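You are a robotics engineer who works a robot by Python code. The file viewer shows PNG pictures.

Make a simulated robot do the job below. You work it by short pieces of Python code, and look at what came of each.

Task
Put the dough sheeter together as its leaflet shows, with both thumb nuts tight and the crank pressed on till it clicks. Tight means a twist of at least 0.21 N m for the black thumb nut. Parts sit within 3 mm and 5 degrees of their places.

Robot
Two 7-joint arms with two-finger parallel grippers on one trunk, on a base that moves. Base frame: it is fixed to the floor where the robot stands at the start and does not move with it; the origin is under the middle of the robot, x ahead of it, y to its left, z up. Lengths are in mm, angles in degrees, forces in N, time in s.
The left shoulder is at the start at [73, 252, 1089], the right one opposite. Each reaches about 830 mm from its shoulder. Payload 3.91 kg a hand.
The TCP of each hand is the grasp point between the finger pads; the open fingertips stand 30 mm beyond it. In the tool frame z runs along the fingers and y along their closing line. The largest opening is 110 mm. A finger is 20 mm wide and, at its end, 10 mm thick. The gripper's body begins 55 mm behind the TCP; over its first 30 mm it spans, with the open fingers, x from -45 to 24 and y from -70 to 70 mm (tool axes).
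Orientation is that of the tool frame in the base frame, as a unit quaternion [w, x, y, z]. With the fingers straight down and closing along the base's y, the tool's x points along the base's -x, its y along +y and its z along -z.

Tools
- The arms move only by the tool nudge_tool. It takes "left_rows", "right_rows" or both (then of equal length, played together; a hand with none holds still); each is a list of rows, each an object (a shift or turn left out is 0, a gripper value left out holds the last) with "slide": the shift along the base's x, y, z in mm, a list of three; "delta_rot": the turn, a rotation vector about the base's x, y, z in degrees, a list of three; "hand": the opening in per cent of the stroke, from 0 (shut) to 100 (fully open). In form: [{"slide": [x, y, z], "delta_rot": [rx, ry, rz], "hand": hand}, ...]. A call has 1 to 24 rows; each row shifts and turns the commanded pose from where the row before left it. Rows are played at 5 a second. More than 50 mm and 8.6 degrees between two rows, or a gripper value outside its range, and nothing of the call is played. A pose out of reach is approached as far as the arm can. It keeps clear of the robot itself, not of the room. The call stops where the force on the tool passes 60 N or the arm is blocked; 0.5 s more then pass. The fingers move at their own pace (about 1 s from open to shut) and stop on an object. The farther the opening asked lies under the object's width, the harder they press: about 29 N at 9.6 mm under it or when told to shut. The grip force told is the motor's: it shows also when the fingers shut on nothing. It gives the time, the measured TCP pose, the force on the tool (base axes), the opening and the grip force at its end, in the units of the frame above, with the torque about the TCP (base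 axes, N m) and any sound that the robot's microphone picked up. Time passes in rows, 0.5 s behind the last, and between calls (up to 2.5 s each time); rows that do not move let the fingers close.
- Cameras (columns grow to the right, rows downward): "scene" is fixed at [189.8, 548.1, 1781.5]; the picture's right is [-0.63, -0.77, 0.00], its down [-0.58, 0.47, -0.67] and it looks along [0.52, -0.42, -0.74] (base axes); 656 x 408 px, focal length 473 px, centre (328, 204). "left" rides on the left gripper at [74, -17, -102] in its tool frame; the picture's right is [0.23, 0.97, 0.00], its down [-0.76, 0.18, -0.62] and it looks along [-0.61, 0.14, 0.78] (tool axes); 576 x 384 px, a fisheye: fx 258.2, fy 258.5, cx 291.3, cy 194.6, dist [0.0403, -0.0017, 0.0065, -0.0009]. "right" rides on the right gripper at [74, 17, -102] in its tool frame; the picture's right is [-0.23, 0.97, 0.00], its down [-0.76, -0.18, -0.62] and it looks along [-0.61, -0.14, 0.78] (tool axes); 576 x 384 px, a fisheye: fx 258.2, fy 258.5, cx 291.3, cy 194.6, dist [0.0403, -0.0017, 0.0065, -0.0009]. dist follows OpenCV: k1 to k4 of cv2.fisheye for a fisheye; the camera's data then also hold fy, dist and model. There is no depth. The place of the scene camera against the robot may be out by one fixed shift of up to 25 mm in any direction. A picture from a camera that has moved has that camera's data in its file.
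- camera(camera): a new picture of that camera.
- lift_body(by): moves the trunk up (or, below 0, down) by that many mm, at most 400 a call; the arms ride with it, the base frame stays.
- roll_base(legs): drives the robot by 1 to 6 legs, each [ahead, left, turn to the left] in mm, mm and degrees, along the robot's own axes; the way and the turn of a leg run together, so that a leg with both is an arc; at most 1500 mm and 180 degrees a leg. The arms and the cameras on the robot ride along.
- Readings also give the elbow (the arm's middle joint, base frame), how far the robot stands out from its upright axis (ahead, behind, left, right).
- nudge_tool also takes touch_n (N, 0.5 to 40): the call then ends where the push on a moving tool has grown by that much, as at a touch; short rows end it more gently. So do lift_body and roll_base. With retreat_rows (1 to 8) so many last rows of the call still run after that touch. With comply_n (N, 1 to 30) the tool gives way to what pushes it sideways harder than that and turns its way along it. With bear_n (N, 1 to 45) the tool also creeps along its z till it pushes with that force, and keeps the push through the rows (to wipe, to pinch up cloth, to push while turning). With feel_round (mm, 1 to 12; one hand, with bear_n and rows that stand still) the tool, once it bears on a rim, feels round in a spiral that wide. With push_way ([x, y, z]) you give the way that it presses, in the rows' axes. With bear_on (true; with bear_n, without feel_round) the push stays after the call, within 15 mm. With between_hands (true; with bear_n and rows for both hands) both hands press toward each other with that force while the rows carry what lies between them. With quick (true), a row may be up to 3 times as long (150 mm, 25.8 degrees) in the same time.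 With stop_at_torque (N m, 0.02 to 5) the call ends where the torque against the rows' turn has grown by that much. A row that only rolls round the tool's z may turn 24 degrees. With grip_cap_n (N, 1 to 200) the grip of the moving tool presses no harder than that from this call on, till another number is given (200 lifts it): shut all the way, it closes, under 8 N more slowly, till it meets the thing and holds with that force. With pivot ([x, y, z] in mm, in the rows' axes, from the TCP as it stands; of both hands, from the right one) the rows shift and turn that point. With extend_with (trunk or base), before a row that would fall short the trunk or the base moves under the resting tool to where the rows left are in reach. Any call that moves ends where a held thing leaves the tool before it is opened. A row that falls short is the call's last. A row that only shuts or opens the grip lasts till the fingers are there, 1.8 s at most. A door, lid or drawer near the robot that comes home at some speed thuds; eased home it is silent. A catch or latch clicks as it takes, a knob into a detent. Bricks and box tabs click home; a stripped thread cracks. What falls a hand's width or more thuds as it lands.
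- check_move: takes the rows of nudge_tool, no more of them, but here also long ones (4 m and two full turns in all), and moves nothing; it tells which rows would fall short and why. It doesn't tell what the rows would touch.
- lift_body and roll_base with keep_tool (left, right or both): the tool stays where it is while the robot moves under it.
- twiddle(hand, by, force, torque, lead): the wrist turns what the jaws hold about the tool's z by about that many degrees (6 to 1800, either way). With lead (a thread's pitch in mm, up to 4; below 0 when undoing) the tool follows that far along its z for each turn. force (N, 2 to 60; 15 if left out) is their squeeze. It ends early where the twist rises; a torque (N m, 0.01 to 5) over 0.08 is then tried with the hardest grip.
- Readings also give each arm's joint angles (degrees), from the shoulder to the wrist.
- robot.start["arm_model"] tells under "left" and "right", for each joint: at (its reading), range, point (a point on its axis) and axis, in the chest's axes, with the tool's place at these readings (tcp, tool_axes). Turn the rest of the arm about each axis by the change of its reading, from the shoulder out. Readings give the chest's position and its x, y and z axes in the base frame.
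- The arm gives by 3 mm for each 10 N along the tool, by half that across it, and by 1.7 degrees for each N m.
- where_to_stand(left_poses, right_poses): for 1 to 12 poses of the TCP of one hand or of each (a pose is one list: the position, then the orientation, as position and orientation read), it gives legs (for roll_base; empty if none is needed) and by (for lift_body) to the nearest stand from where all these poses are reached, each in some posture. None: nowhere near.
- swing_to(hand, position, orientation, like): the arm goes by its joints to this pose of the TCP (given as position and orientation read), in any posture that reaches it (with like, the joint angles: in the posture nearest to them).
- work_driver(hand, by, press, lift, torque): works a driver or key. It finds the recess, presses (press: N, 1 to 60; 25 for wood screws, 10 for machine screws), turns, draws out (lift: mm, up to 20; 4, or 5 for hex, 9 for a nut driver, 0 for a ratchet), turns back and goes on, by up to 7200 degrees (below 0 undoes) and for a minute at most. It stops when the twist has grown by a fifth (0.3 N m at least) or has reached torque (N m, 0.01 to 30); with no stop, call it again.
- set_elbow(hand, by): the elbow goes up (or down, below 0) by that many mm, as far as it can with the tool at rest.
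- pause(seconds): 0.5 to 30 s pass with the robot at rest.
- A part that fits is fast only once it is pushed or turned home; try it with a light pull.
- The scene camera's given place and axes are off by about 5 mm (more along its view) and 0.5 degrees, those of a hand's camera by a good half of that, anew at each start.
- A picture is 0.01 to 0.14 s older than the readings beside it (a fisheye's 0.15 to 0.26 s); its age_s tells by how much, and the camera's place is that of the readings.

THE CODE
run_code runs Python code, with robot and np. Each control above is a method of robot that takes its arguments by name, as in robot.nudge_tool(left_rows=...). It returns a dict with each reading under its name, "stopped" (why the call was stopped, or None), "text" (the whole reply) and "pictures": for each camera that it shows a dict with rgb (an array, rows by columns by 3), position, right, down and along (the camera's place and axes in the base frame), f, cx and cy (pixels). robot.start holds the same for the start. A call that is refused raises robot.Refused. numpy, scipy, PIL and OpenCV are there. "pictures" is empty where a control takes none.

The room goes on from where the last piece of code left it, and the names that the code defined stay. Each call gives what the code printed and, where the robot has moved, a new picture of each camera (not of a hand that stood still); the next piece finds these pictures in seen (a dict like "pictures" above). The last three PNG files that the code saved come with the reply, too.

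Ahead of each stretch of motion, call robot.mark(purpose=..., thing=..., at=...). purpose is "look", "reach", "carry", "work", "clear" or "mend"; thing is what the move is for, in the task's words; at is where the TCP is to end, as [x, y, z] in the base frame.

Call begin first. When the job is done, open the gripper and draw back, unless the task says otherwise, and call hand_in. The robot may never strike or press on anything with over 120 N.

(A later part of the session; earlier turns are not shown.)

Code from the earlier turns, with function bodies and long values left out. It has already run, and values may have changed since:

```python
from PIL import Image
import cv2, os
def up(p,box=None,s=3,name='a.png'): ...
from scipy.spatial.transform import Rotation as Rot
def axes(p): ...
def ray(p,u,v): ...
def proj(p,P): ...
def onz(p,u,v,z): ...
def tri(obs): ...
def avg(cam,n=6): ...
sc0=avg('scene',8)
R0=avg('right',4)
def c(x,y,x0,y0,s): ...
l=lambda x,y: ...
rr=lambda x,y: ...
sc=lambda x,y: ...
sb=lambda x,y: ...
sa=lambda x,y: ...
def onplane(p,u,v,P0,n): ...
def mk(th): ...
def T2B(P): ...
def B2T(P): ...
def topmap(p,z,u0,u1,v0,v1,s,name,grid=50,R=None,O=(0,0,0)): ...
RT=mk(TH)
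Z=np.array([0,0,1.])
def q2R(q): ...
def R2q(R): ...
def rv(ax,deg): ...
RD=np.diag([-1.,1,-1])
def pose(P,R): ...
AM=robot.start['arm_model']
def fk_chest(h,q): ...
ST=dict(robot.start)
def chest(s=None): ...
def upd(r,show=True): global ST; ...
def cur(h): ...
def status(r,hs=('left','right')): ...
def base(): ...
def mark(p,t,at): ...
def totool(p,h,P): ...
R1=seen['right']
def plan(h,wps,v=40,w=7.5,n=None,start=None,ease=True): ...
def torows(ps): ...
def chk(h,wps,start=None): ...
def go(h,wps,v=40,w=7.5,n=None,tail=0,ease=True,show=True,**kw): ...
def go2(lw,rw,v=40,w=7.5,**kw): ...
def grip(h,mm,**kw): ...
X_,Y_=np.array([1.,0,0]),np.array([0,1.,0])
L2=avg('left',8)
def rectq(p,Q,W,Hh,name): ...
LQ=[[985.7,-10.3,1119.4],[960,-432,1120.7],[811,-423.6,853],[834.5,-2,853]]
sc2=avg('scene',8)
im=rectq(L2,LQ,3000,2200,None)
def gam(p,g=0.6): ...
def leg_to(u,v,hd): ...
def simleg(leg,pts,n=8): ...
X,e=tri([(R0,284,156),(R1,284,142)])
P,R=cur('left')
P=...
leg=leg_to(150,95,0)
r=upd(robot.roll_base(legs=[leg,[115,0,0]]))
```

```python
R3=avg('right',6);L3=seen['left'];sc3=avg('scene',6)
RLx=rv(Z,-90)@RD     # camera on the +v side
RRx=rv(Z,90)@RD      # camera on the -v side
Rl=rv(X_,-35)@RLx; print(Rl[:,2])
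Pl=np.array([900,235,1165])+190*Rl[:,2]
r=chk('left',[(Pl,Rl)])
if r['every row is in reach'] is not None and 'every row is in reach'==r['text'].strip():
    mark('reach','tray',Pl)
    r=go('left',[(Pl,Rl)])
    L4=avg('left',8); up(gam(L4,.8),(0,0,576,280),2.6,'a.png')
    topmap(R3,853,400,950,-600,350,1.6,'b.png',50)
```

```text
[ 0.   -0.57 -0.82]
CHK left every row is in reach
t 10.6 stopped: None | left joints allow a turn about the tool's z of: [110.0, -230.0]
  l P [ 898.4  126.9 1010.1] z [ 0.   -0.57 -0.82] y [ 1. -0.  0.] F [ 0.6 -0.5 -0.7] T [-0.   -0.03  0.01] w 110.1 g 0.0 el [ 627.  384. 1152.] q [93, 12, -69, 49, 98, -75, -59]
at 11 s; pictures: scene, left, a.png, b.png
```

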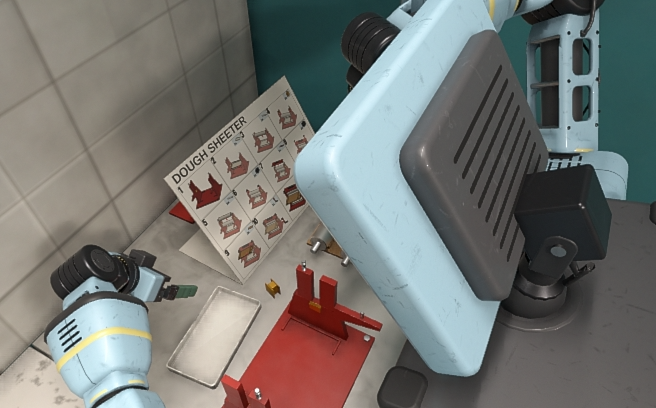

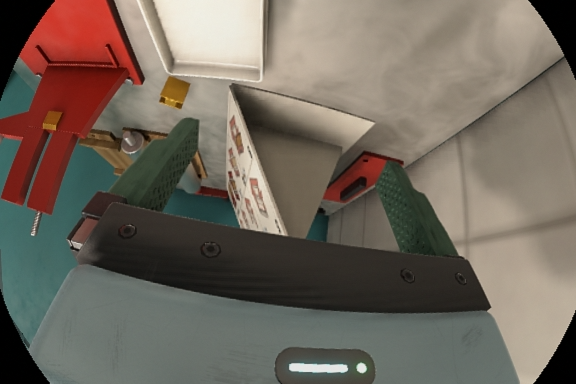

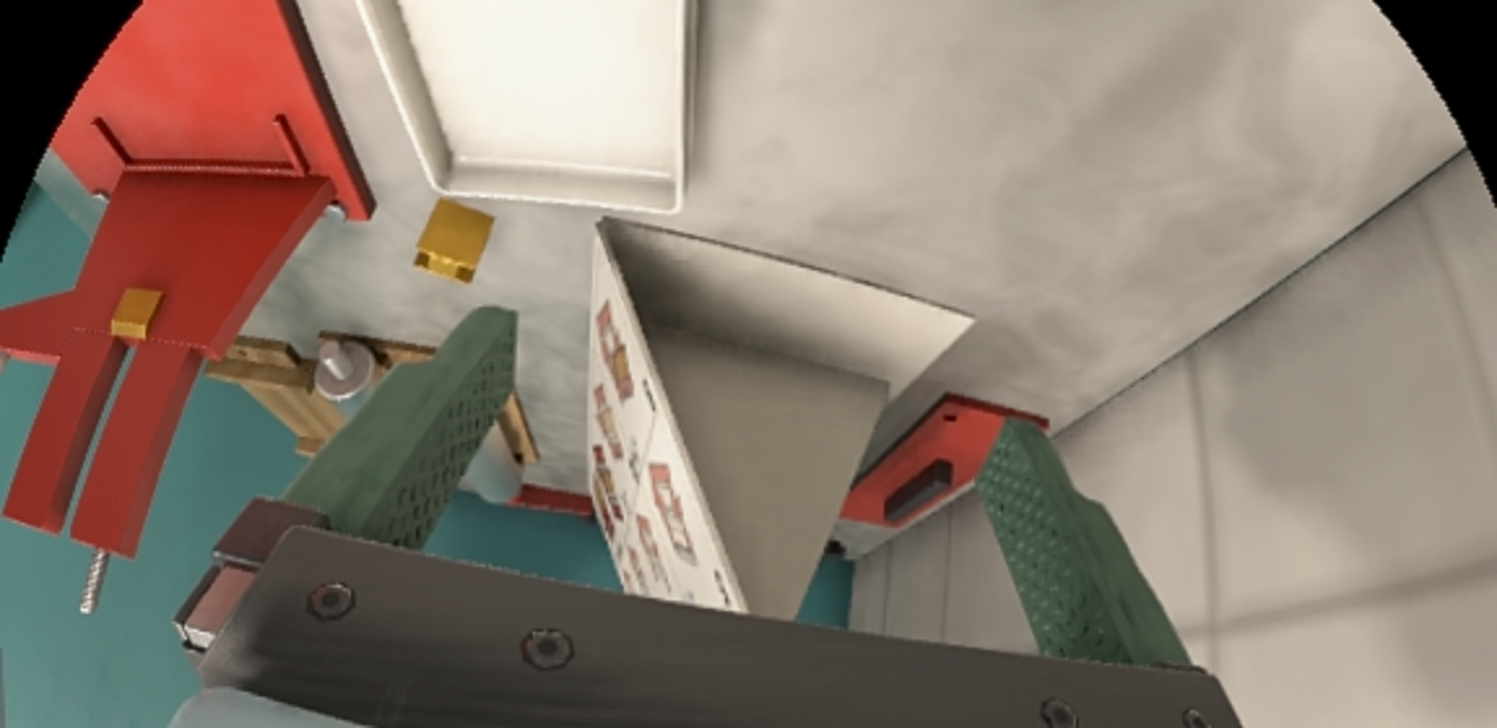

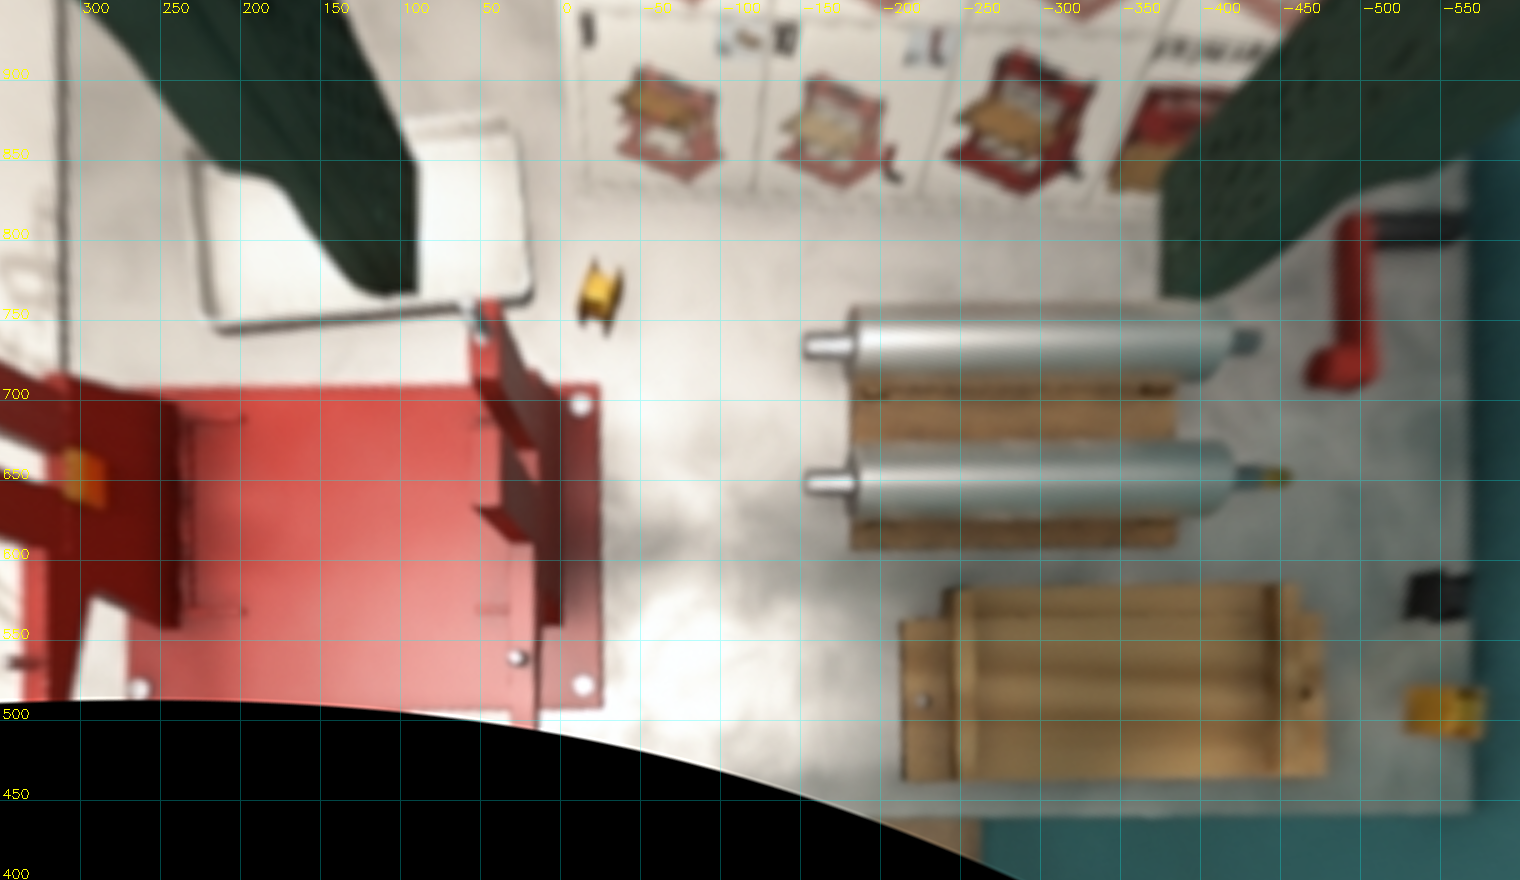

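```python
def zoom(p,box,s,name=None,g=1.0,step=10,pts=None):
    a=p['rgb'] if g==1 else gam(p,g)['rgb']
    x0,y0,x1,y1=box
    im=np.array(Image.fromarray(a).crop(box).resize((int((x1-x0)*s),int((y1-y0)*s)),Image.BICUBIC))
    for x in range(int(np.ceil(x0/step)*step),x1,step):
        X=int((x-x0+.5)*s); cv2.line(im,(X,0),(X,8),(0,255,255),1); cv2.putText(im,str(x),(X+2,18),0,.4,(0,255,255),1)
    for y in range(int(np.ceil(y0/step)*step),y1,step):
        Y=int((y-y0+.5)*s); cv2.line(im,(0,Y),(8,Y),(0,255,255),1); cv2.putText(im,str(y),(10,Y+4),0,.4,(0,255,255),1)
    if pts is not None:
        for seg in pts:
            seg=np.atleast_2d(np.array(seg,float))
            if len(seg)>1: seg=np.vstack([np.linspace(a_,b_,8) for a_,b_ in zip(seg[:-1],seg[1:])])
            q=(proj(p,T2B(seg))-[x0,y0]+.5)*s
            if len(q)==1: cv2.drawMarker(im,tuple(int(round(t)) for t in q[0]),(0,255,0),cv2.MARKER_CROSS,12,1)
            else: cv2.polylines(im,[np.round(q*16).astype(np.int32)],False,(0,255,0),1,cv2.LINE_AA,4)
    if name: Image.fromarray(im).save(name)
    return im
def oz(p,u,v,z): return B2T(onz(p,u,v,z))
def trT(obs):
    X,e=tri(obs); return B2T(X),e
print('nut',oz(L4,836/2.6-.5,548/2.6-.5,860))
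zoom(L4,(300,135,420,235),10,'a.png',.6)
zoom(L4,(130,0,290,120),8,'b.png',1.3)
zoom(sc3,(155,270,295,400),8,'c.png',1.3)
```

```text
nut [1086.2  -486.31  860.  ]
at 11 s; pictures: a.png, b.png, c.png
```

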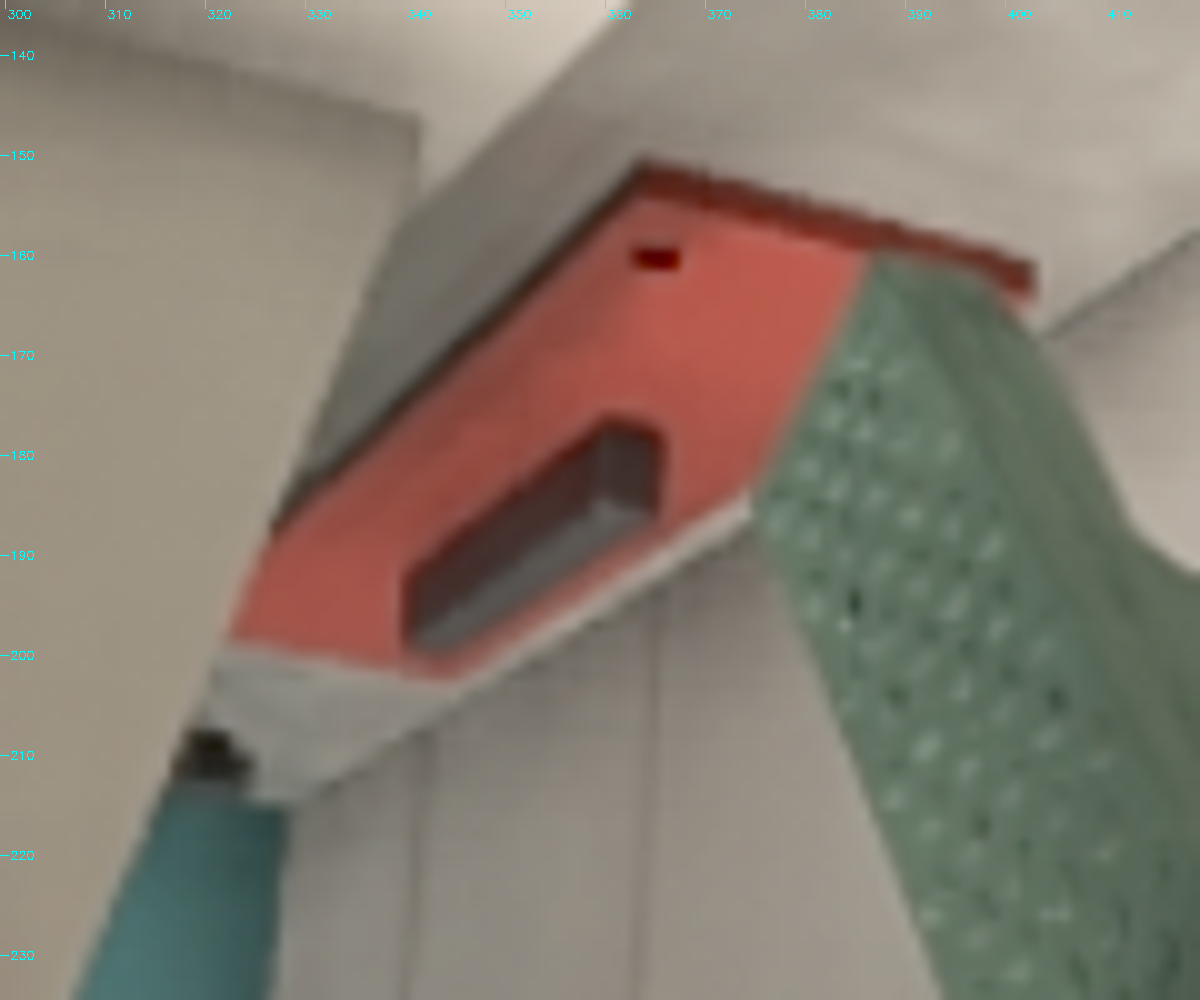

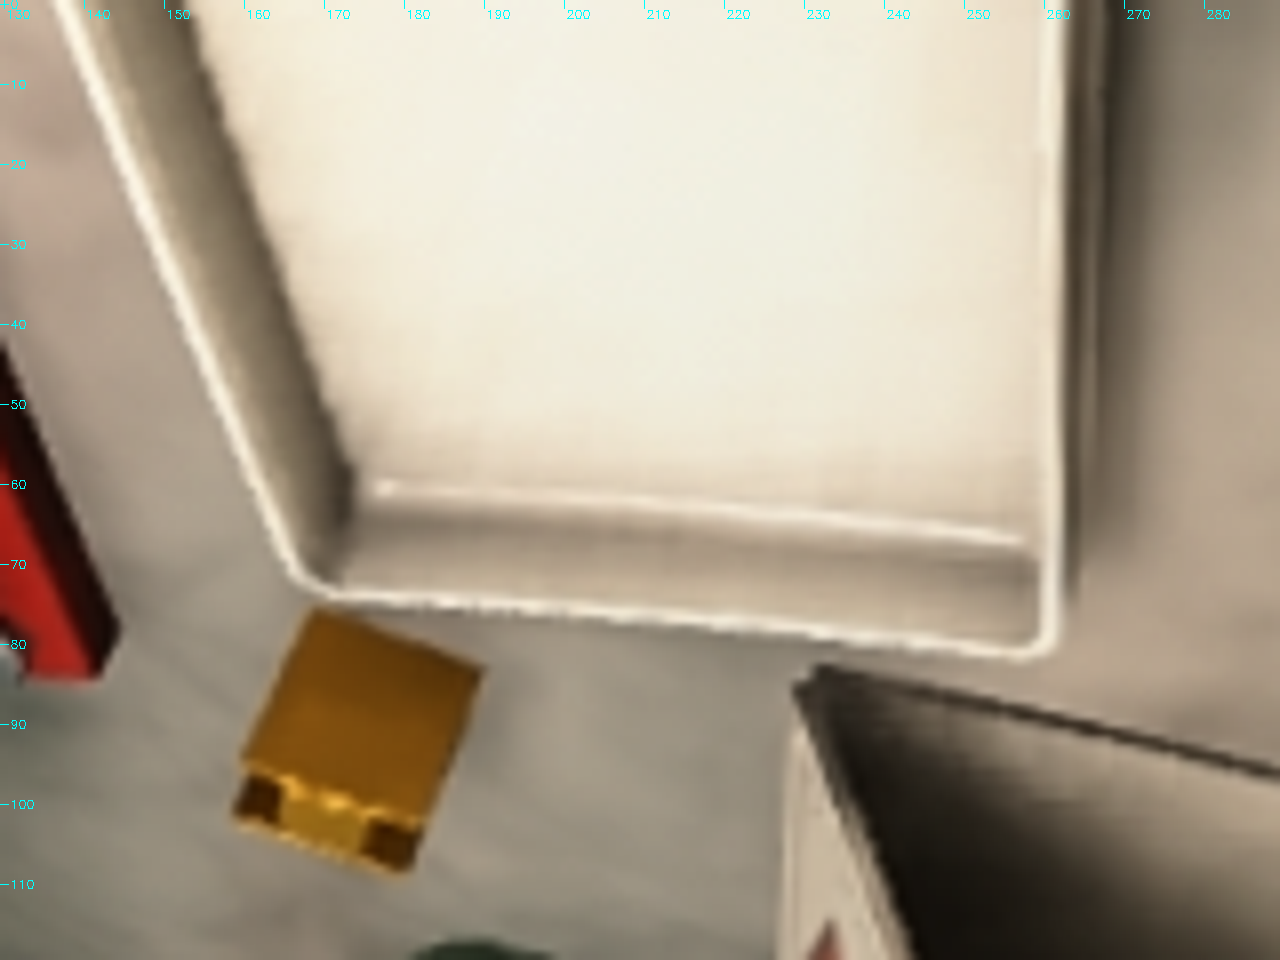

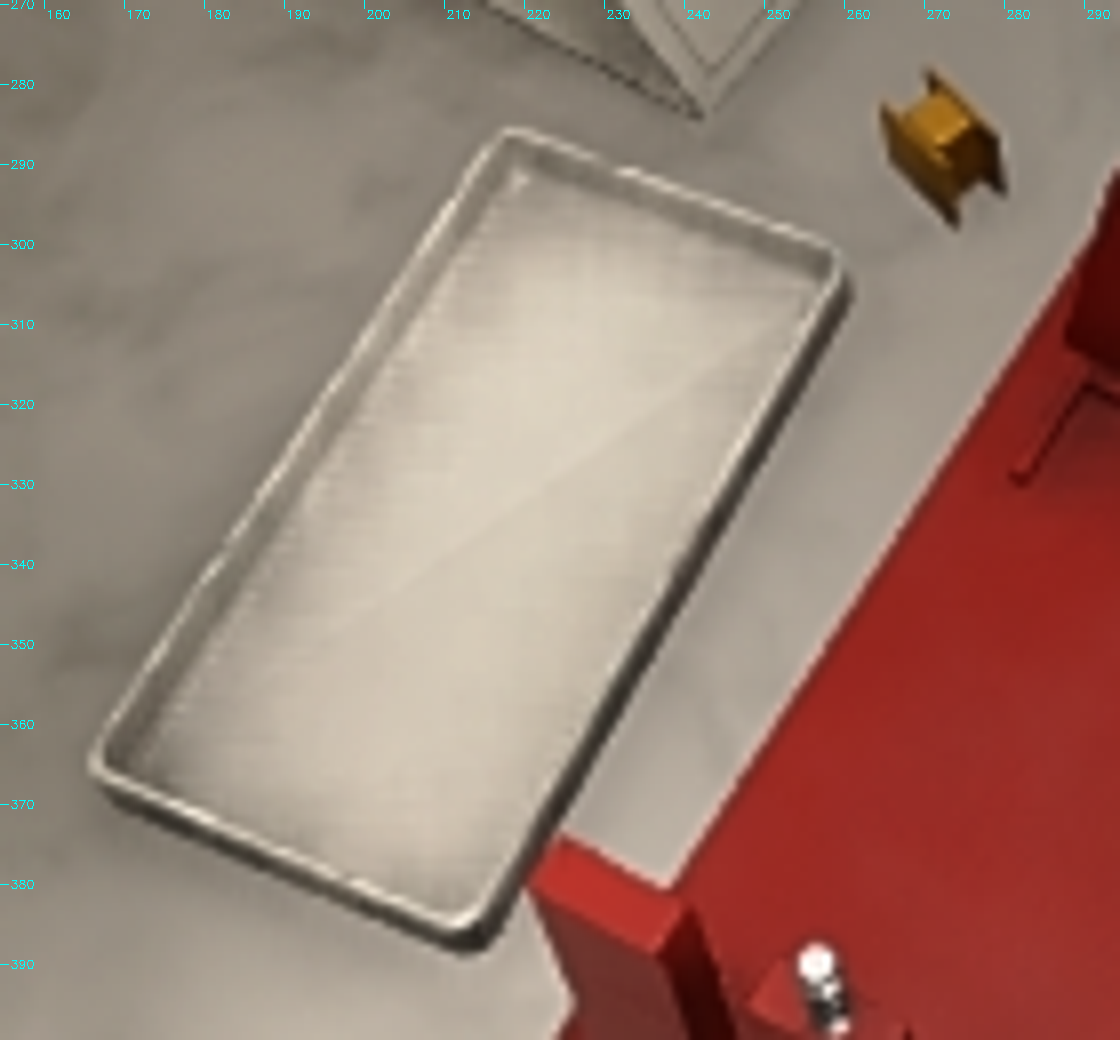

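```python
R4=avg('right',4); sc4=avg('scene',4)
def fkT(h,q,ch=None):
    cp,cR=ch or chest()
    p,R,pts,ax=fk_chest(h,q)
    return B2T(cR@p+cp),RT.T@cR@R,B2T(pts@cR.T+cp),B2T(ax@cR.T)
def circ(c,ax,r,n=16):
    ax=ax/np.linalg.norm(ax);a=np.cross(ax,[.3,.5,.8]);a/=np.linalg.norm(a);b=np.cross(ax,a);t=np.linspace(0,2*np.pi,n+1)
    return c+r*(np.outer(np.cos(t),a)+np.outer(np.sin(t),b))
def armwire(h,s):
    P,R,pts,ax=fkT(h,s[h+'_joint angles'],chest(s));E,W=pts[3],pts[5];d=(E-W)/np.linalg.norm(E-W)
    out=[[pts[1],E,W,P],[P+R@[74,-17 if h=='left' else 17,-102]],[P+R@[100,-17 if h=='left' else 17,-120]]]
    for t,r in [(50,50),(100,65),(150,60),(200,45)]: out.append(circ(W+d*t,d,r))
    out.append(circ(W+35*ax[5],ax[5],38));out.append(circ(W-35*ax[5],ax[5],38));out.append(circ(E+45*ax[3],ax[3],48));out.append(circ(E-45*ax[3],ax[3],48))
    return out
zoom(sc0,(270,180,530,408),4.5,'a.png',.8,20,armwire('left',robot.start))
zoom(sc4,(20,220,220,408),5,'b.png',.8,20,armwire('left',ST))
zoom(R4,(400,100,576,330),5,'c.png',.8,20,armwire('left',ST))
```

```text
at 11 s; pictures: a.png, b.png, c.png
```

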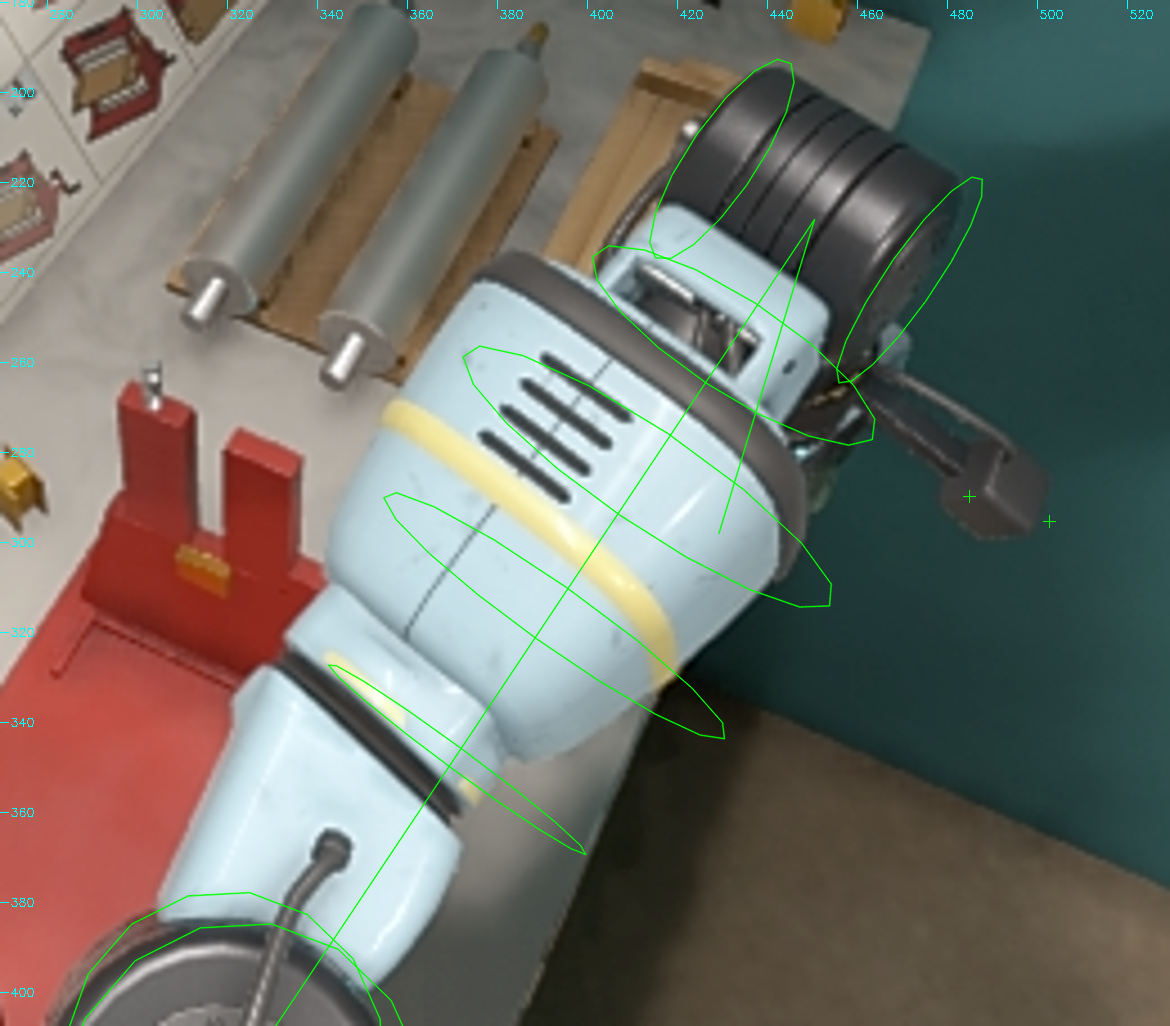

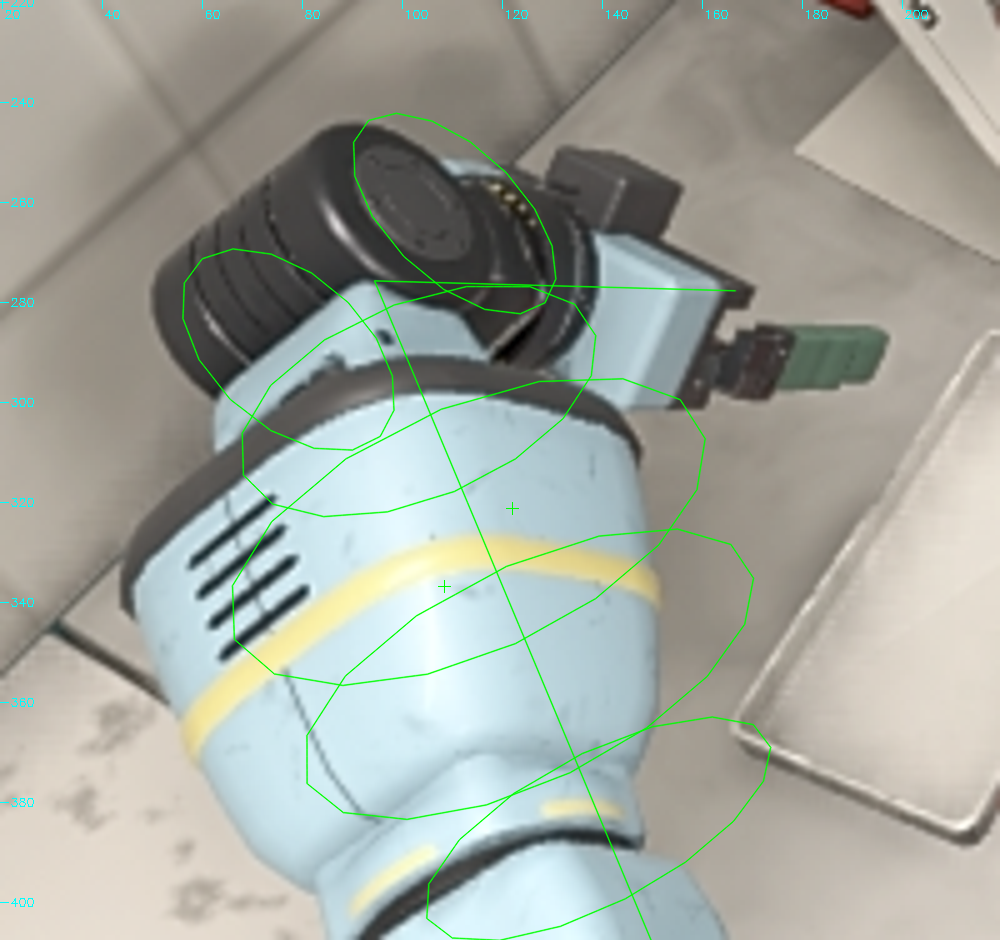

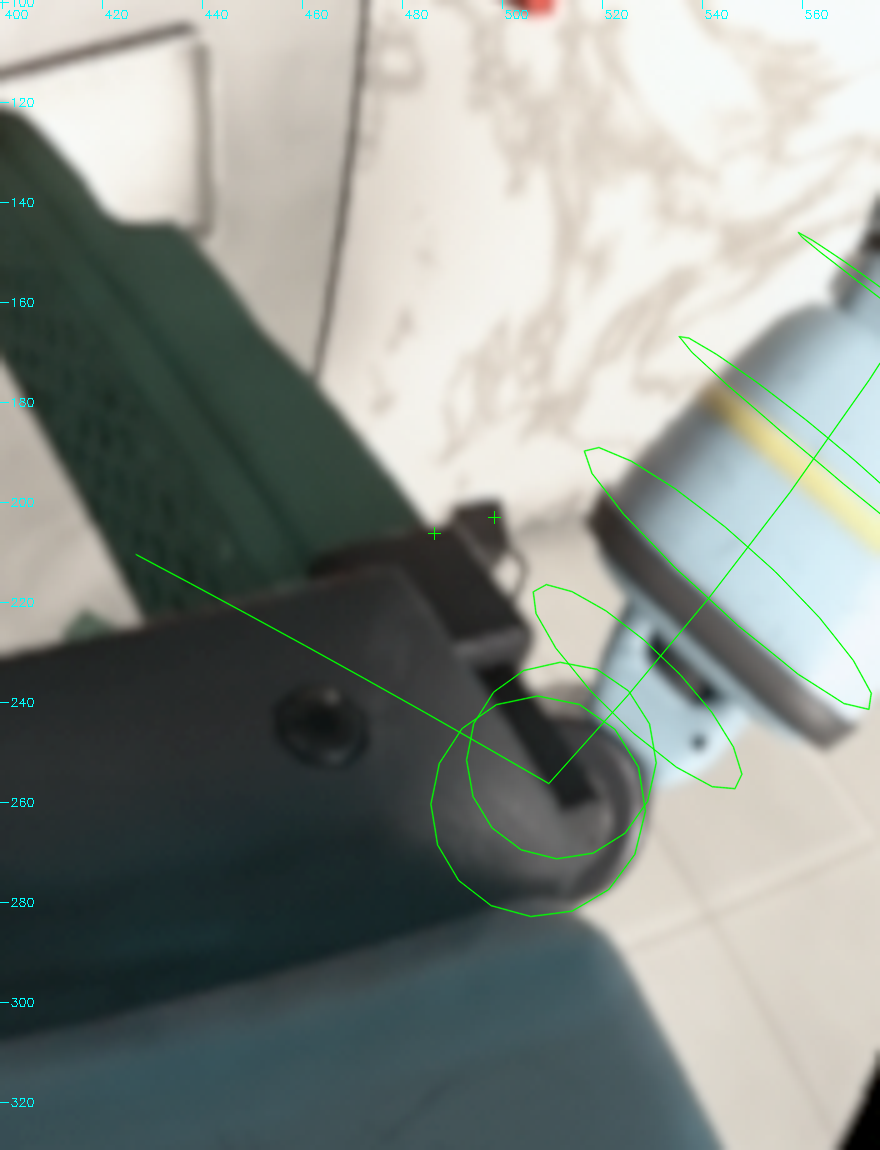

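```python
def ikstep(h,q,P,R,ch=None,it=30,null=None):
    rg=np.array(AM[h]['range']);q=np.array(q,float)
    for k in range(it):
        p,Rc,pts,ax=fkT(h,q,ch)
        e=np.r_[(P-p)/1000,Rot.from_matrix(R@Rc.T).as_rotvec()*.3]
        if np.linalg.norm(e)<2e-4 and (null is None or k>0): break
        J=np.vstack([np.cross(ax,(p-pts)/1000).T,ax.T*.3]);free=np.ones(7)
        for _ in range(3):
            Jf=J*free;Ji=Jf.T@np.linalg.inv(Jf@Jf.T+1e-5*np.eye(6));dq=np.degrees(Ji@e)
            bad=((q<=rg[:,0]+1e-6)&(dq<0))|((q>=rg[:,1]-1e-6)&(dq>0))
            if not bad.any(): break
            free[bad]=0
        m=np.abs(dq).max()
        if m>12: dq*=12/m
        q=np.clip(q+dq,rg[:,0],rg[:,1])
    return q,np.linalg.norm(e)*1000
def BX(lo,hi,R=np.eye(3),O=(0,0,0)): 
    lo=np.array(lo,float);hi=np.array(hi,float);return (np.array(O)+R@((lo+hi)/2),R,(hi-lo)/2)
Ry=rv(Z,-3.2);LO=[834.5,-2,853]
ENV=dict(table=BX([440,-560,810],[1145,1000,853]),back=BX([1145,-700,0],[1300,1000,2500]),side=BX([-1000,-700,0],[1300,-562,2500]),
 leaf=BX([-2,-423,0],[2,0,307],Ry@rv(Y_,29.6),LO),leafsup=BX([60,-214,0],[195,-208,150],Ry,LO),leafsup2=BX([100,-214,150],[165,-208,240],Ry,LO),
 cheekR=BX([592,1,860],[672,16,1048]),cheekL=BX([592,236,860],[672,251,1048]),lowR=BX([560,1,860],[700,16,970]),lowL=BX([560,236,860],[700,251,970]),
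 armR=BX([495,1,950],[592,16,1005]),armL=BX([495,236,950],[592,251,1005]),studR=BX([656,5,1048],[662,11,1074]),studL=BX([603,240,1048],[609,246,1074]),rollers=BX([605,-440,853],[755,-150,905]))
def sdf(b,P):
    q=np.abs((P-b[0])@b[1])-b[2]; return np.linalg.norm(np.maximum(q,0),axis=1)+np.minimum(q.max(1),0)
def toolsph(h,w):
    s=-1 if h=='left' else 1;L=[]
    for sg in(-1,1):
        for x in(-5,5):
            for z in(25,10):L.append((x,sg*(w/2+5),z,5,'finger'))
        for z in(-5,-25,-45):L.append((0,sg*(w/2+8),z,11,'finger'))
    for x in(-19,19):
        for y in np.linspace(-56,56,7):
            for z in(-60,-82,-105):L.append((x,y,z,6,'body'))
    for y in(-15,15):
        for z in(-62,-85,-112):L.append((-41,y,z,7,'box'))
    L+=[(0,0,-135,42,'flange'),(84,s*20,-114,21,'cam'),(55,s*12,-130,14,'cam'),(0,0,-190,48,'wrist')]
    return np.array([l[:4] for l in L],float),[l[4] for l in L]
def spheres(h,q,w=40,ch=None):
    P,R,pts,ax=fkT(h,q,ch);T,N=toolsph(h,w);C=list(P+T[:,:3]@R.T);r=list(T[:,3]);N=list(N)
    d=pts[4]-pts[5];d/=np.linalg.norm(d)
    for t,rr in[(125,63),(155,52),(215,38),(255,42)]:C.append(pts[5]+d*t);r.append(rr);N.append('fore')
    for c_ in circ(pts[5]+d*85,d,48,8)[:8]:C.append(c_);r.append(17);N.append('fore')
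    C.append(pts[3]);r.append(66);N.append('elbow')
    for f in(.3,.55,.8):C.append(pts[1]+(pts[3]-pts[1])*f);r.append(58);N.append('upper')
    return np.array(C),np.array(r),N,pts
def clear(h,q,w=40,ch=None,k=3,skip=('finger',)):
    C,r,N,pts=spheres(h,q,w,ch);m=np.array([n not in skip for n in N]);res=[]
    for nm,b in ENV.items():
        d=np.where(m,sdf(b,C)-r,1e9);i=d.argmin();res.append((int(d[i]),N[i],nm))
    return sorted(res)[:k]
def sim(h,wps,q=None,ch=None,w=40,verbose=True,skip=('finger',)):
    q=np.array(ST[h+'_joint angles'] if q is None else q,float)
    for wp in wps:
        P,R,_,_=fkT(h,q,ch);R=Rot.from_matrix(R).as_matrix();worst=(1e9,);emax=0
        for p,Rr,_ in plan(h,[wp],12,3,start=(P,R),ease=False)[1:]:
            q,e=ikstep(h,q,p,Rr,ch);emax=max(emax,e);worst=min(worst,clear(h,q,w,ch,1,skip)[0])
        if verbose: print(h[0],np.round(p).tolist(),'q',q.round().astype(int).tolist(),'err',round(emax,1),'el',fkT(h,q,ch)[2][3].round().tolist(),'path',worst,'end',clear(h,q,w,ch,2,skip))
    return q
def swivel(h,q,dz,ch=None):
    P,R,pts,ax=fkT(h,q,ch);R=Rot.from_matrix(R).as_matrix();z0=pts[3][2];q=np.array(q,float);rg=np.array(AM[h]['range'])
    for i in range(300):
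        p,_,pts,ax=fkT(h,q,ch);J=np.vstack([np.cross(ax,(p-pts)/1000).T,ax.T]);n=np.linalg.svd(J)[2][-1]
        g=fkT(h,q+n,ch)[2][3][2]-pts[3][2];rem=z0+dz-pts[3][2]
        if abs(rem)<2 or abs(g)<.05:break
        qn=q+n*np.sign(g*rem)
        if (qn<rg[:,0]).any() or (qn>rg[:,1]).any():break
        q,_=ikstep(h,qn,P,R,ch)
    return q
ch1=(np.array([16.6,-.2,1224.9]),np.array([[0.9585,0,-0.2851],[0,1,0],[0.2851,0,0.9585]]).T)
sim('left',[([753.5,-155.2,1090],rv(Z,-23.4)@rv(Y_,-38)@RD)],[108.8,33.4,-63.5,109.5,102.1,-115,79.4],ch1);print('real [105, 14, -81, 48, 61, -64, 38]')
sim('left',[(Pl,Rl)],[105.0,13.9,-81.1,48.3,60.5,-64.1,38.2]);print('real',ST['left_joint angles'])
Rg=rv(Z,5)@RLx
q=sim('left',[([760,125,980],Rg),([753,122,890],Rg),([753,122,915],RLx),([575,126,915],RLx),([575,126,900],RLx)])
q=sim('left',[([860,130,980],Rg),([860,130,890],Rg),([860,130,915],RLx),([685,126,915],RLx),([685,126,900],RLx)])
```

```text
l [754.0, -155.0, 1090.0] q [103, 14, -75, 49, 56, -66, 37] err 0.0 el [456.0, 132.0, 1205.0] path (95, 'body', 'studR') end [(105, 'fore', 'studR'), (112, 'fore', 'cheekR')]
real [105, 14, -81, 48, 61, -64, 38]
l [900.0, 126.0, 1009.0] q [94, 12, -70, 47, 99, -75, -60] err 0.0 el [627.0, 379.0, 1155.0] path (90, 'elbow', 'studL') end [(90, 'elbow', 'studL'), (101, 'elbow', 'cheekL')]
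real [93.2, 12.3, -68.7, 49.0, 97.5, -75.3, -59.0]
l [760.0, 125.0, 980.0] q [98, 16, -87, 86, 82, -90, -15] err 0.0 el [626.0, 403.0, 1173.0] path (60, 'cam', 'cheekL') end [(60, 'cam', 'cheekL'), (81, 'fore', 'studL')]
l [753.0, 122.0, 890.0] q [91, 15, -92, 83, 75, -83, -16] err 0.1 el [618.0, 396.0, 1128.0] path (-2, 'fore', 'cheekL') end [(-2, 'fore', 'cheekL'), (32, 'cam', 'lowL')]
l [753.0, 122.0, 915.0] q [93, 16, -91, 84, 77, -85, -20] err 0.1 el [621.0, 399.0, 1141.0] path (3, 'fore', 'cheekL') end [(15, 'fore', 'cheekL'), (47, 'fore', 'studL')]
l [575.0, 126.0, 915.0] q [89, 22, -95, 121, 70, -89, 11] err 0.2 el [607.0, 433.0, 1120.0] path (-29, 'fore', 'studL') end [(-29, 'fore', 'studL'), (-3, 'fore', 'cheekL')]
l [575.0, 126.0, 900.0] q [88, 21, -96, 120, 68, -88, 11] err 0.1 el [605.0, 432.0, 1113.0] path (-41, 'fore', 'studL') end [(-41, 'fore', 'studL'), (-16, 'fore', 'cheekL')]
l [860.0, 130.0, 980.0] q [100, 5, -86, 53, 83, -89, -37] err 0.0 el [633.0, 339.0, 1181.0] path (78, 'elbow', 'studL') end [(78, 'elbow', 'studL'), (93, 'elbow', 'cheekL')]
l [860.0, 130.0, 890.0] q [92, 2, -89, 46, 79, -80, -40] err 0.2 el [625.0, 322.0, 1137.0] path (33, 'elbow', 'studL') end [(33, 'elbow', 'studL'), (44, 'fore', 'cheekL')]
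l [860.0, 130.0, 915.0] q [95, 4, -89, 49, 80, -83, -44] err 0.1 el [628.0, 329.0, 1149.0] path (38, 'elbow', 'studL') end [(47, 'elbow', 'studL'), (59, 'fore', 'cheekL')]
l [685.0, 126.0, 915.0] q [92, 20, -92, 101, 75, -86, -8] err 0.2 el [614.0, 425.0, 1135.0] path (2, 'fore', 'cheekL') end [(2, 'fore', 'cheekL'), (7, 'fore', 'studL')]
l [685.0, 126.0, 900.0] q [91, 20, -93, 100, 74, -85, -8] err 0.1 el [612.0, 424.0, 1127.0] path (-9, 'fore', 'cheekL') end [(-9, 'fore', 'cheekL'), (1, 'fore', 'studL')]
at 11 s; pictures: none, as the robot has not moved
```

```python
q0=sim('left',[([760,125,1000],Rg)])
for dz in (100,200):
    q1=swivel('left',q0,dz);print(dz,q1.round(),fkT('left',q1)[2][3])
    q=sim('left',[([753,122,890],Rg),([753,122,915],RLx),([575,126,915],RLx),([575,126,900],RLx)],q1)
print('far rim')
q0=sim('left',[([860,130,980],Rg)])
q1=swivel('left',q0,150);print(q1.round(),fkT('left',q1)[2][3])
q=sim('left',[([860,130,890],Rg),([860,130,915],RLx),([685,126,915],RLx),([685,126,900],RLx)],q1)
print('right')
for Rx in (RRx,RLx):
  q=sim('right',[([760,100,1150],rv(Z,5)@Rx),([753,122,890],rv(Z,5)@Rx),([753,122,915],Rx),([575,126,915],Rx),([575,126,900],Rx)])
```

```text
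l [760.0, 125.0, 1000.0] q [100, 16, -86, 86, 84, -92, -15] err 0.0 el [627.0, 404.0, 1183.0] path (73, 'cam', 'cheekL') end [(73, 'cam', 'cheekL'), (86, 'body', 'cheekR')]
100 [ 120.   13. -113.   86.  105.  -71.  -16.] [ 625.91  387.58 1281.39]
l [753.0, 122.0, 890.0] q [109, 10, -119, 83, 97, -62, -14] err 0.1 el [634.0, 370.0, 1220.0] path (32, 'cam', 'lowL') end [(32, 'cam', 'lowL'), (37, 'fore', 'cheekL')]
l [753.0, 122.0, 915.0] q [112, 11, -118, 84, 98, -64, -19] err 0.1 el [633.0, 375.0, 1235.0] path (38, 'cam', 'lowL') end [(46, 'cam', 'cheekL'), (52, 'cam', 'lowL')]
l [575.0, 126.0, 915.0] q [117, 13, -122, 121, 83, -60, 18] err 0.0 el [629.0, 386.0, 1262.0] path (5, 'cam', 'cheekL') end [(14, 'cam', 'armL'), (23, 'fore', 'studL')]
l [575.0, 126.0, 900.0] q [115, 12, -123, 120, 81, -59, 19] err 0.1 el [631.0, 383.0, 1252.0] path (6, 'cam', 'armL') end [(6, 'cam', 'armL'), (12, 'fore', 'studL')]
200 [ 141.   -4. -147.   86.  145.  -47.  -36.] [ 589.1   296.01 1381.87]
l [753.0, 122.0, 890.0] q [126, -5, -147, 83, 131, -40, -27] err 0.2 el [621.0, 292.0, 1301.0] path (32, 'cam', 'lowL') end [(32, 'cam', 'lowL'), (41, 'cam', 'cheekL')]
l [753.0, 122.0, 915.0] q [128, -4, -145, 84, 130, -43, -31] err 0.1 el [618.0, 301.0, 1317.0] path (38, 'cam', 'lowL') end [(46, 'cam', 'cheekL'), (52, 'cam', 'lowL')]
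l [575.0, 126.0, 915.0] q [144, -15, -147, 121, 111, -19, 10] err 0.0 el [567.0, 238.0, 1393.0] path (5, 'cam', 'cheekL') end [(14, 'cam', 'armL'), (24, 'cam', 'cheekL')]
l [575.0, 126.0, 900.0] q [140, -14, -147, 120, 103, -21, 17] err 0.0 el [580.0, 244.0, 1375.0] path (6, 'cam', 'armL') end [(6, 'cam', 'armL'), (24, 'cam', 'cheekL')]
far rim
l [860.0, 130.0, 980.0] q [100, 5, -86, 53, 83, -89, -37] err 0.0 el [633.0, 339.0, 1181.0] path (78, 'elbow', 'studL') end [(78, 'elbow', 'studL'), (93, 'elbow', 'cheekL')]
[ 124.   -7. -146.   53.  146.  -62.  -49.] [ 621.38  281.75 1293.65]
l [860.0, 130.0, 890.0] q [112, -8, -147, 46, 141, -58, -49] err 0.2 el [629.0, 274.0, 1225.0] path (86, 'fore', 'cheekL') end [(86, 'fore', 'cheekL'), (88, 'box', 'leaf')]
l [860.0, 130.0, 915.0] q [116, -7, -146, 49, 141, -59, -53] err 0.1 el [629.0, 279.0, 1245.0] path (88, 'box', 'leaf') end [(90, 'box', 'leaf'), (101, 'fore', 'cheekL')]
l [685.0, 126.0, 915.0] q [135, -5, -147, 101, 126, -33, -19] err 0.0 el [603.0, 290.0, 1353.0] path (5, 'cam', 'cheekL') end [(5, 'cam', 'cheekL'), (43, 'cam', 'lowL')]
l [685.0, 126.0, 900.0] q [132, -5, -147, 100, 123, -33, -17] err 0.1 el [609.0, 291.0, 1339.0] path (5, 'cam', 'cheekL') end [(5, 'cam', 'cheekL'), (30, 'cam', 'lowL')]
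right
r [760.0, 100.0, 1150.0] q [-57, 147, 91, 105, -82, 86, -172] err 212.2 el [579.0, -322.0, 1304.0] path (128, 'body', 'studR') end [(128, 'body', 'studR'), (153, 'body', 'cheekR')]
r [753.0, 122.0, 890.0] q [-66, 147, 62, 120, -112, 52, -172] err 186.9 el [589.0, -325.0, 1242.0] path (-13, 'body', 'cheekR') end [(-12, 'body', 'cheekR'), (-2, 'flange', 'studR')]
r [753.0, 122.0, 915.0] q [-66, 147, 66, 119, -106, 56, -172] err 174.9 el [590.0, -324.0, 1244.0] path (-13, 'body', 'cheekR') end [(-13, 'body', 'cheekR'), (-8, 'flange', 'studR')]
r [575.0, 126.0, 915.0] q [-66, 147, 67, 131, -100, 59, -172] err 140.8 el [590.0, -324.0, 1244.0] path (-13, 'body', 'cheekR') end [(-12, 'body', 'cheekR'), (7, 'body', 'armR')]
r [575.0, 126.0, 900.0] q [-66, 147, 64, 131, -101, 57, -172] err 145.4 el [590.0, -324.0, 1243.0] path (-13, 'body', 'cheekR') end [(-11, 'body', 'cheekR'), (-1, 'body', 'armR')]
r [760.0, 100.0, 1150.0] q [-54, 147, 84, 87, -74, 87, -10] err 244.1 el [577.0, -322.0, 1312.0] path (159, 'body', 'leaf') end [(159, 'body', 'leaf'), (170, 'body', 'studR')]
r [753.0, 122.0, 890.0] q [-66, 147, 65, 110, -93, 54, -18] err 169.2 el [590.0, -324.0, 1243.0] path (-3, 'body', 'cheekR') end [(3, 'body', 'cheekR'), (14, 'flange', 'studR')]
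r [753.0, 122.0, 915.0] q [-66, 147, 68, 110, -92, 57, -13] err 161.5 el [590.0, -323.0, 1245.0] path (-5, 'body', 'cheekR') end [(-5, 'body', 'cheekR'), (5, 'body', 'studR')]
r [575.0, 126.0, 915.0] q [-66, 147, 67, 131, -100, 59, 8] err 140.9 el [590.0, -324.0, 1244.0] path (-13, 'body', 'cheekR') end [(-12, 'body', 'cheekR'), (7, 'body', 'armR')]
r [575.0, 126.0, 900.0] q [-66, 147, 64, 131, -101, 57, 8] err 145.5 el [590.0, -324.0, 1243.0] path (-13, 'body', 'cheekR') end [(-11, 'body', 'cheekR'), (-1, 'body', 'armR')]
at 11 s; pictures: none, as the robot has not moved
```

```python
def simswing(h,q1,q0=None,w=110,ch=None,show=False):
    q0=np.array(ST[h+'_joint angles'] if q0 is None else q0,float);worst=(1e9,)
    for f in np.linspace(0,1,21):
        q=q0+(np.array(q1)-q0)*f;c_=clear(h,q,w,ch,1,())[0];worst=min(worst,c_)
        if show and round(f*20)%4==0: print('  ',round(f,2),fkT(h,q,ch)[0].round(),fkT(h,q,ch)[2][3].round(),c_)
    print('swing worst',worst);return worst[0]
def swing(h,P,R,like=None):
    kw={} if like is None else {'like':[float(x) for x in like]}
    r=upd(robot.swing_to(hand=h,position=[float(x) for x in T2B(P)],orientation=R2q(RT@R),**kw),False);status(r,(h,));return r
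for z in (866,870): print(z,[oz(L4,*uv,z).round(1) for uv in [(167.5,74),(260.7,82),(261,5),(139,5)]],[oz(sc3,*uv,z).round(1) for uv in [(217,284.7),(260.3,301),(213.3,386),(165.3,365.3)]])
print(trT([(L4,167.5,74),(sc3,260.3,301)]),trT([(L4,260.7,82),(sc3,217,284.7)]))
Pp=np.array([860,118,960.])
q0=sim('left',[(Pp,Rg)]);q1=swivel('left',q0,95);print(q1)
if simswing('left',q1,show=True)>30:
    mark('reach','tray',Pp)
    r=swing('left',Pp,Rg,q1)
    L5=avg('left',6);zoom(L5,(0,0,576,280),2.6,'a.png',1,20)
```

```text
866 [array([755. ,  13.5, 866. ]), array([864. ,  23.5, 866. ]), array([855.2, 119.8, 866. ]), array([746.4, 108.4, 866. ])] [array([879.1,  30.9, 866. ]), array([769.6,  21.3, 866. ]), array([748.9, 220.4, 866. ]), array([858.6, 230.9, 866. ])]
870 [array([757.7,  18.4, 870. ]), array([864.4,  28.3, 870. ]), array([855.7, 122.5, 870. ]), array([749.2, 111.3, 870. ])] [array([877. ,  32.7, 870. ]), array([768.,  23., 870.]), array([747.3, 221.3, 870. ]), array([856.6, 231.7, 870. ])]
(array([763.66,  27.85, 878.7 ]), [1.0, 1.0]) (array([867.2 ,  40.65, 883.33]), [2.9, 2.9])
l [860.0, 118.0, 960.0] q [98, 3, -87, 50, 82, -87, -37] err 0.0 el [632.0, 325.0, 1172.0] path (61, 'elbow', 'studL') end [(61, 'elbow', 'studL'), (77, 'elbow', 'cheekL')]
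[ 118.65   -5.69 -138.1    50.08  134.87  -64.16  -45.03]
   0.0 [ 898.  125. 1011.] [ 626.  382. 1152.] (91, 'elbow', 'studL')
   0.2 [875.  89. 999.] [ 632.  359. 1174.] (73, 'finger', 'leaf')
   0.4 [857.  71. 984.] [ 635.  338. 1196.] (55, 'finger', 'leaf')
   0.6 [847.  71. 969.] [ 635.  319. 1218.] (58, 'finger', 'leaf')
   0.8 [848.  88. 959.] [ 632.  301. 1241.] (72, 'finger', 'table')
   1.0 [860. 118. 960.] [ 627.  285. 1265.] (77, 'finger', 'table')
swing worst (54, 'finger', 'leaf')
t 13.2 stopped: None | 
  l P [860.3 117.7 959.2] z [-0.  0. -1.] y [ 1.    0.09 -0.  ] F [-1.1  0.  -0.4] T [-0.02  0.01 -0.01] w 110.1 g 0.1 el [ 631.  292. 1253.] q [116, -4, -131, 50, 127, -67, -43]
at 13 s; pictures: scene, left, a.png
```

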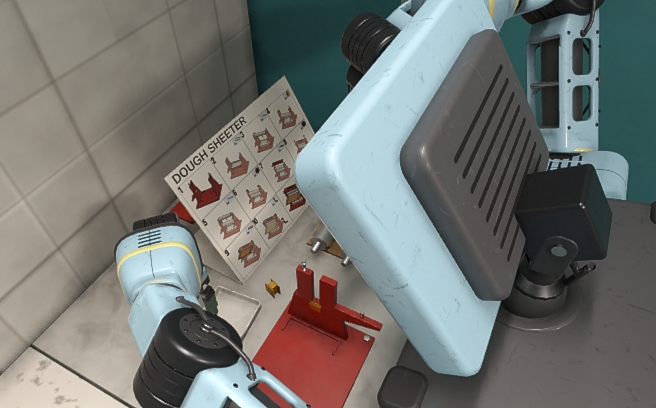

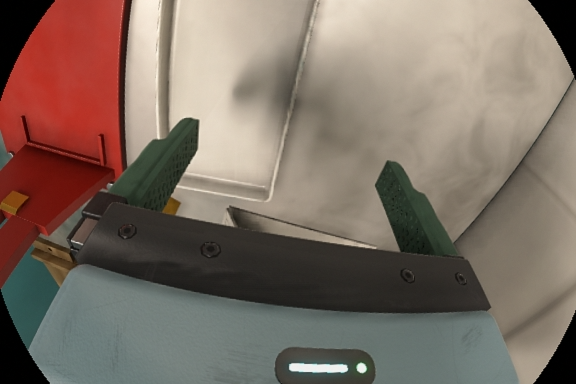

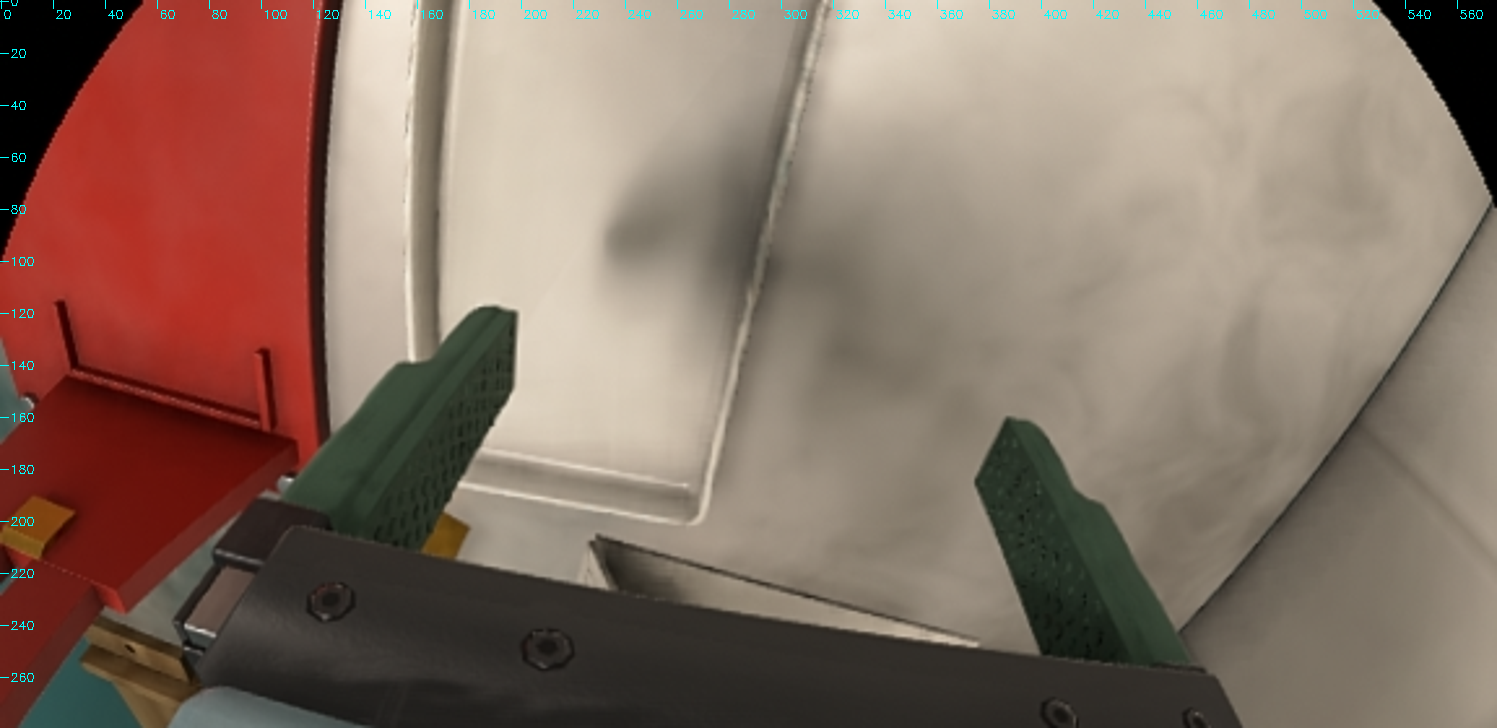

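```python
zoom(L4,(0,30,160,245),6,'a.png',.7)
zoom(L5,(0,105,210,260),7,'b.png',.7)
zoom(sc3,(215,250,395,408),8,'c.png',.7)
P,R=cur('left')
for c_ in [(10,-55,30),(-10,-55,30),(10,55,30),(-10,55,30)]: print(c_,proj(L5,T2B(P+R@c_)))
P,R=cur('right')
for c_ in [(10,-55,30),(-10,-55,30),(10,55,30),(-10,55,30)]: print(c_,proj(R4,T2B(P+R@c_)))
```

```text
(10, -55, 30) [200.47 120.06]
(-10, -55, 30) [199.03 150.28]
(10, 55, 30) [382.01 158.08]
(-10, 55, 30) [369.65 183.52]
(10, -55, 30) [202.66 161.09]
(-10, -55, 30) [215.   186.39]
(10, 55, 30) [384.61 123.39]
(-10, 55, 30) [385.79 153.38]
at 13 s; pictures: a.png, b.png, c.png
```

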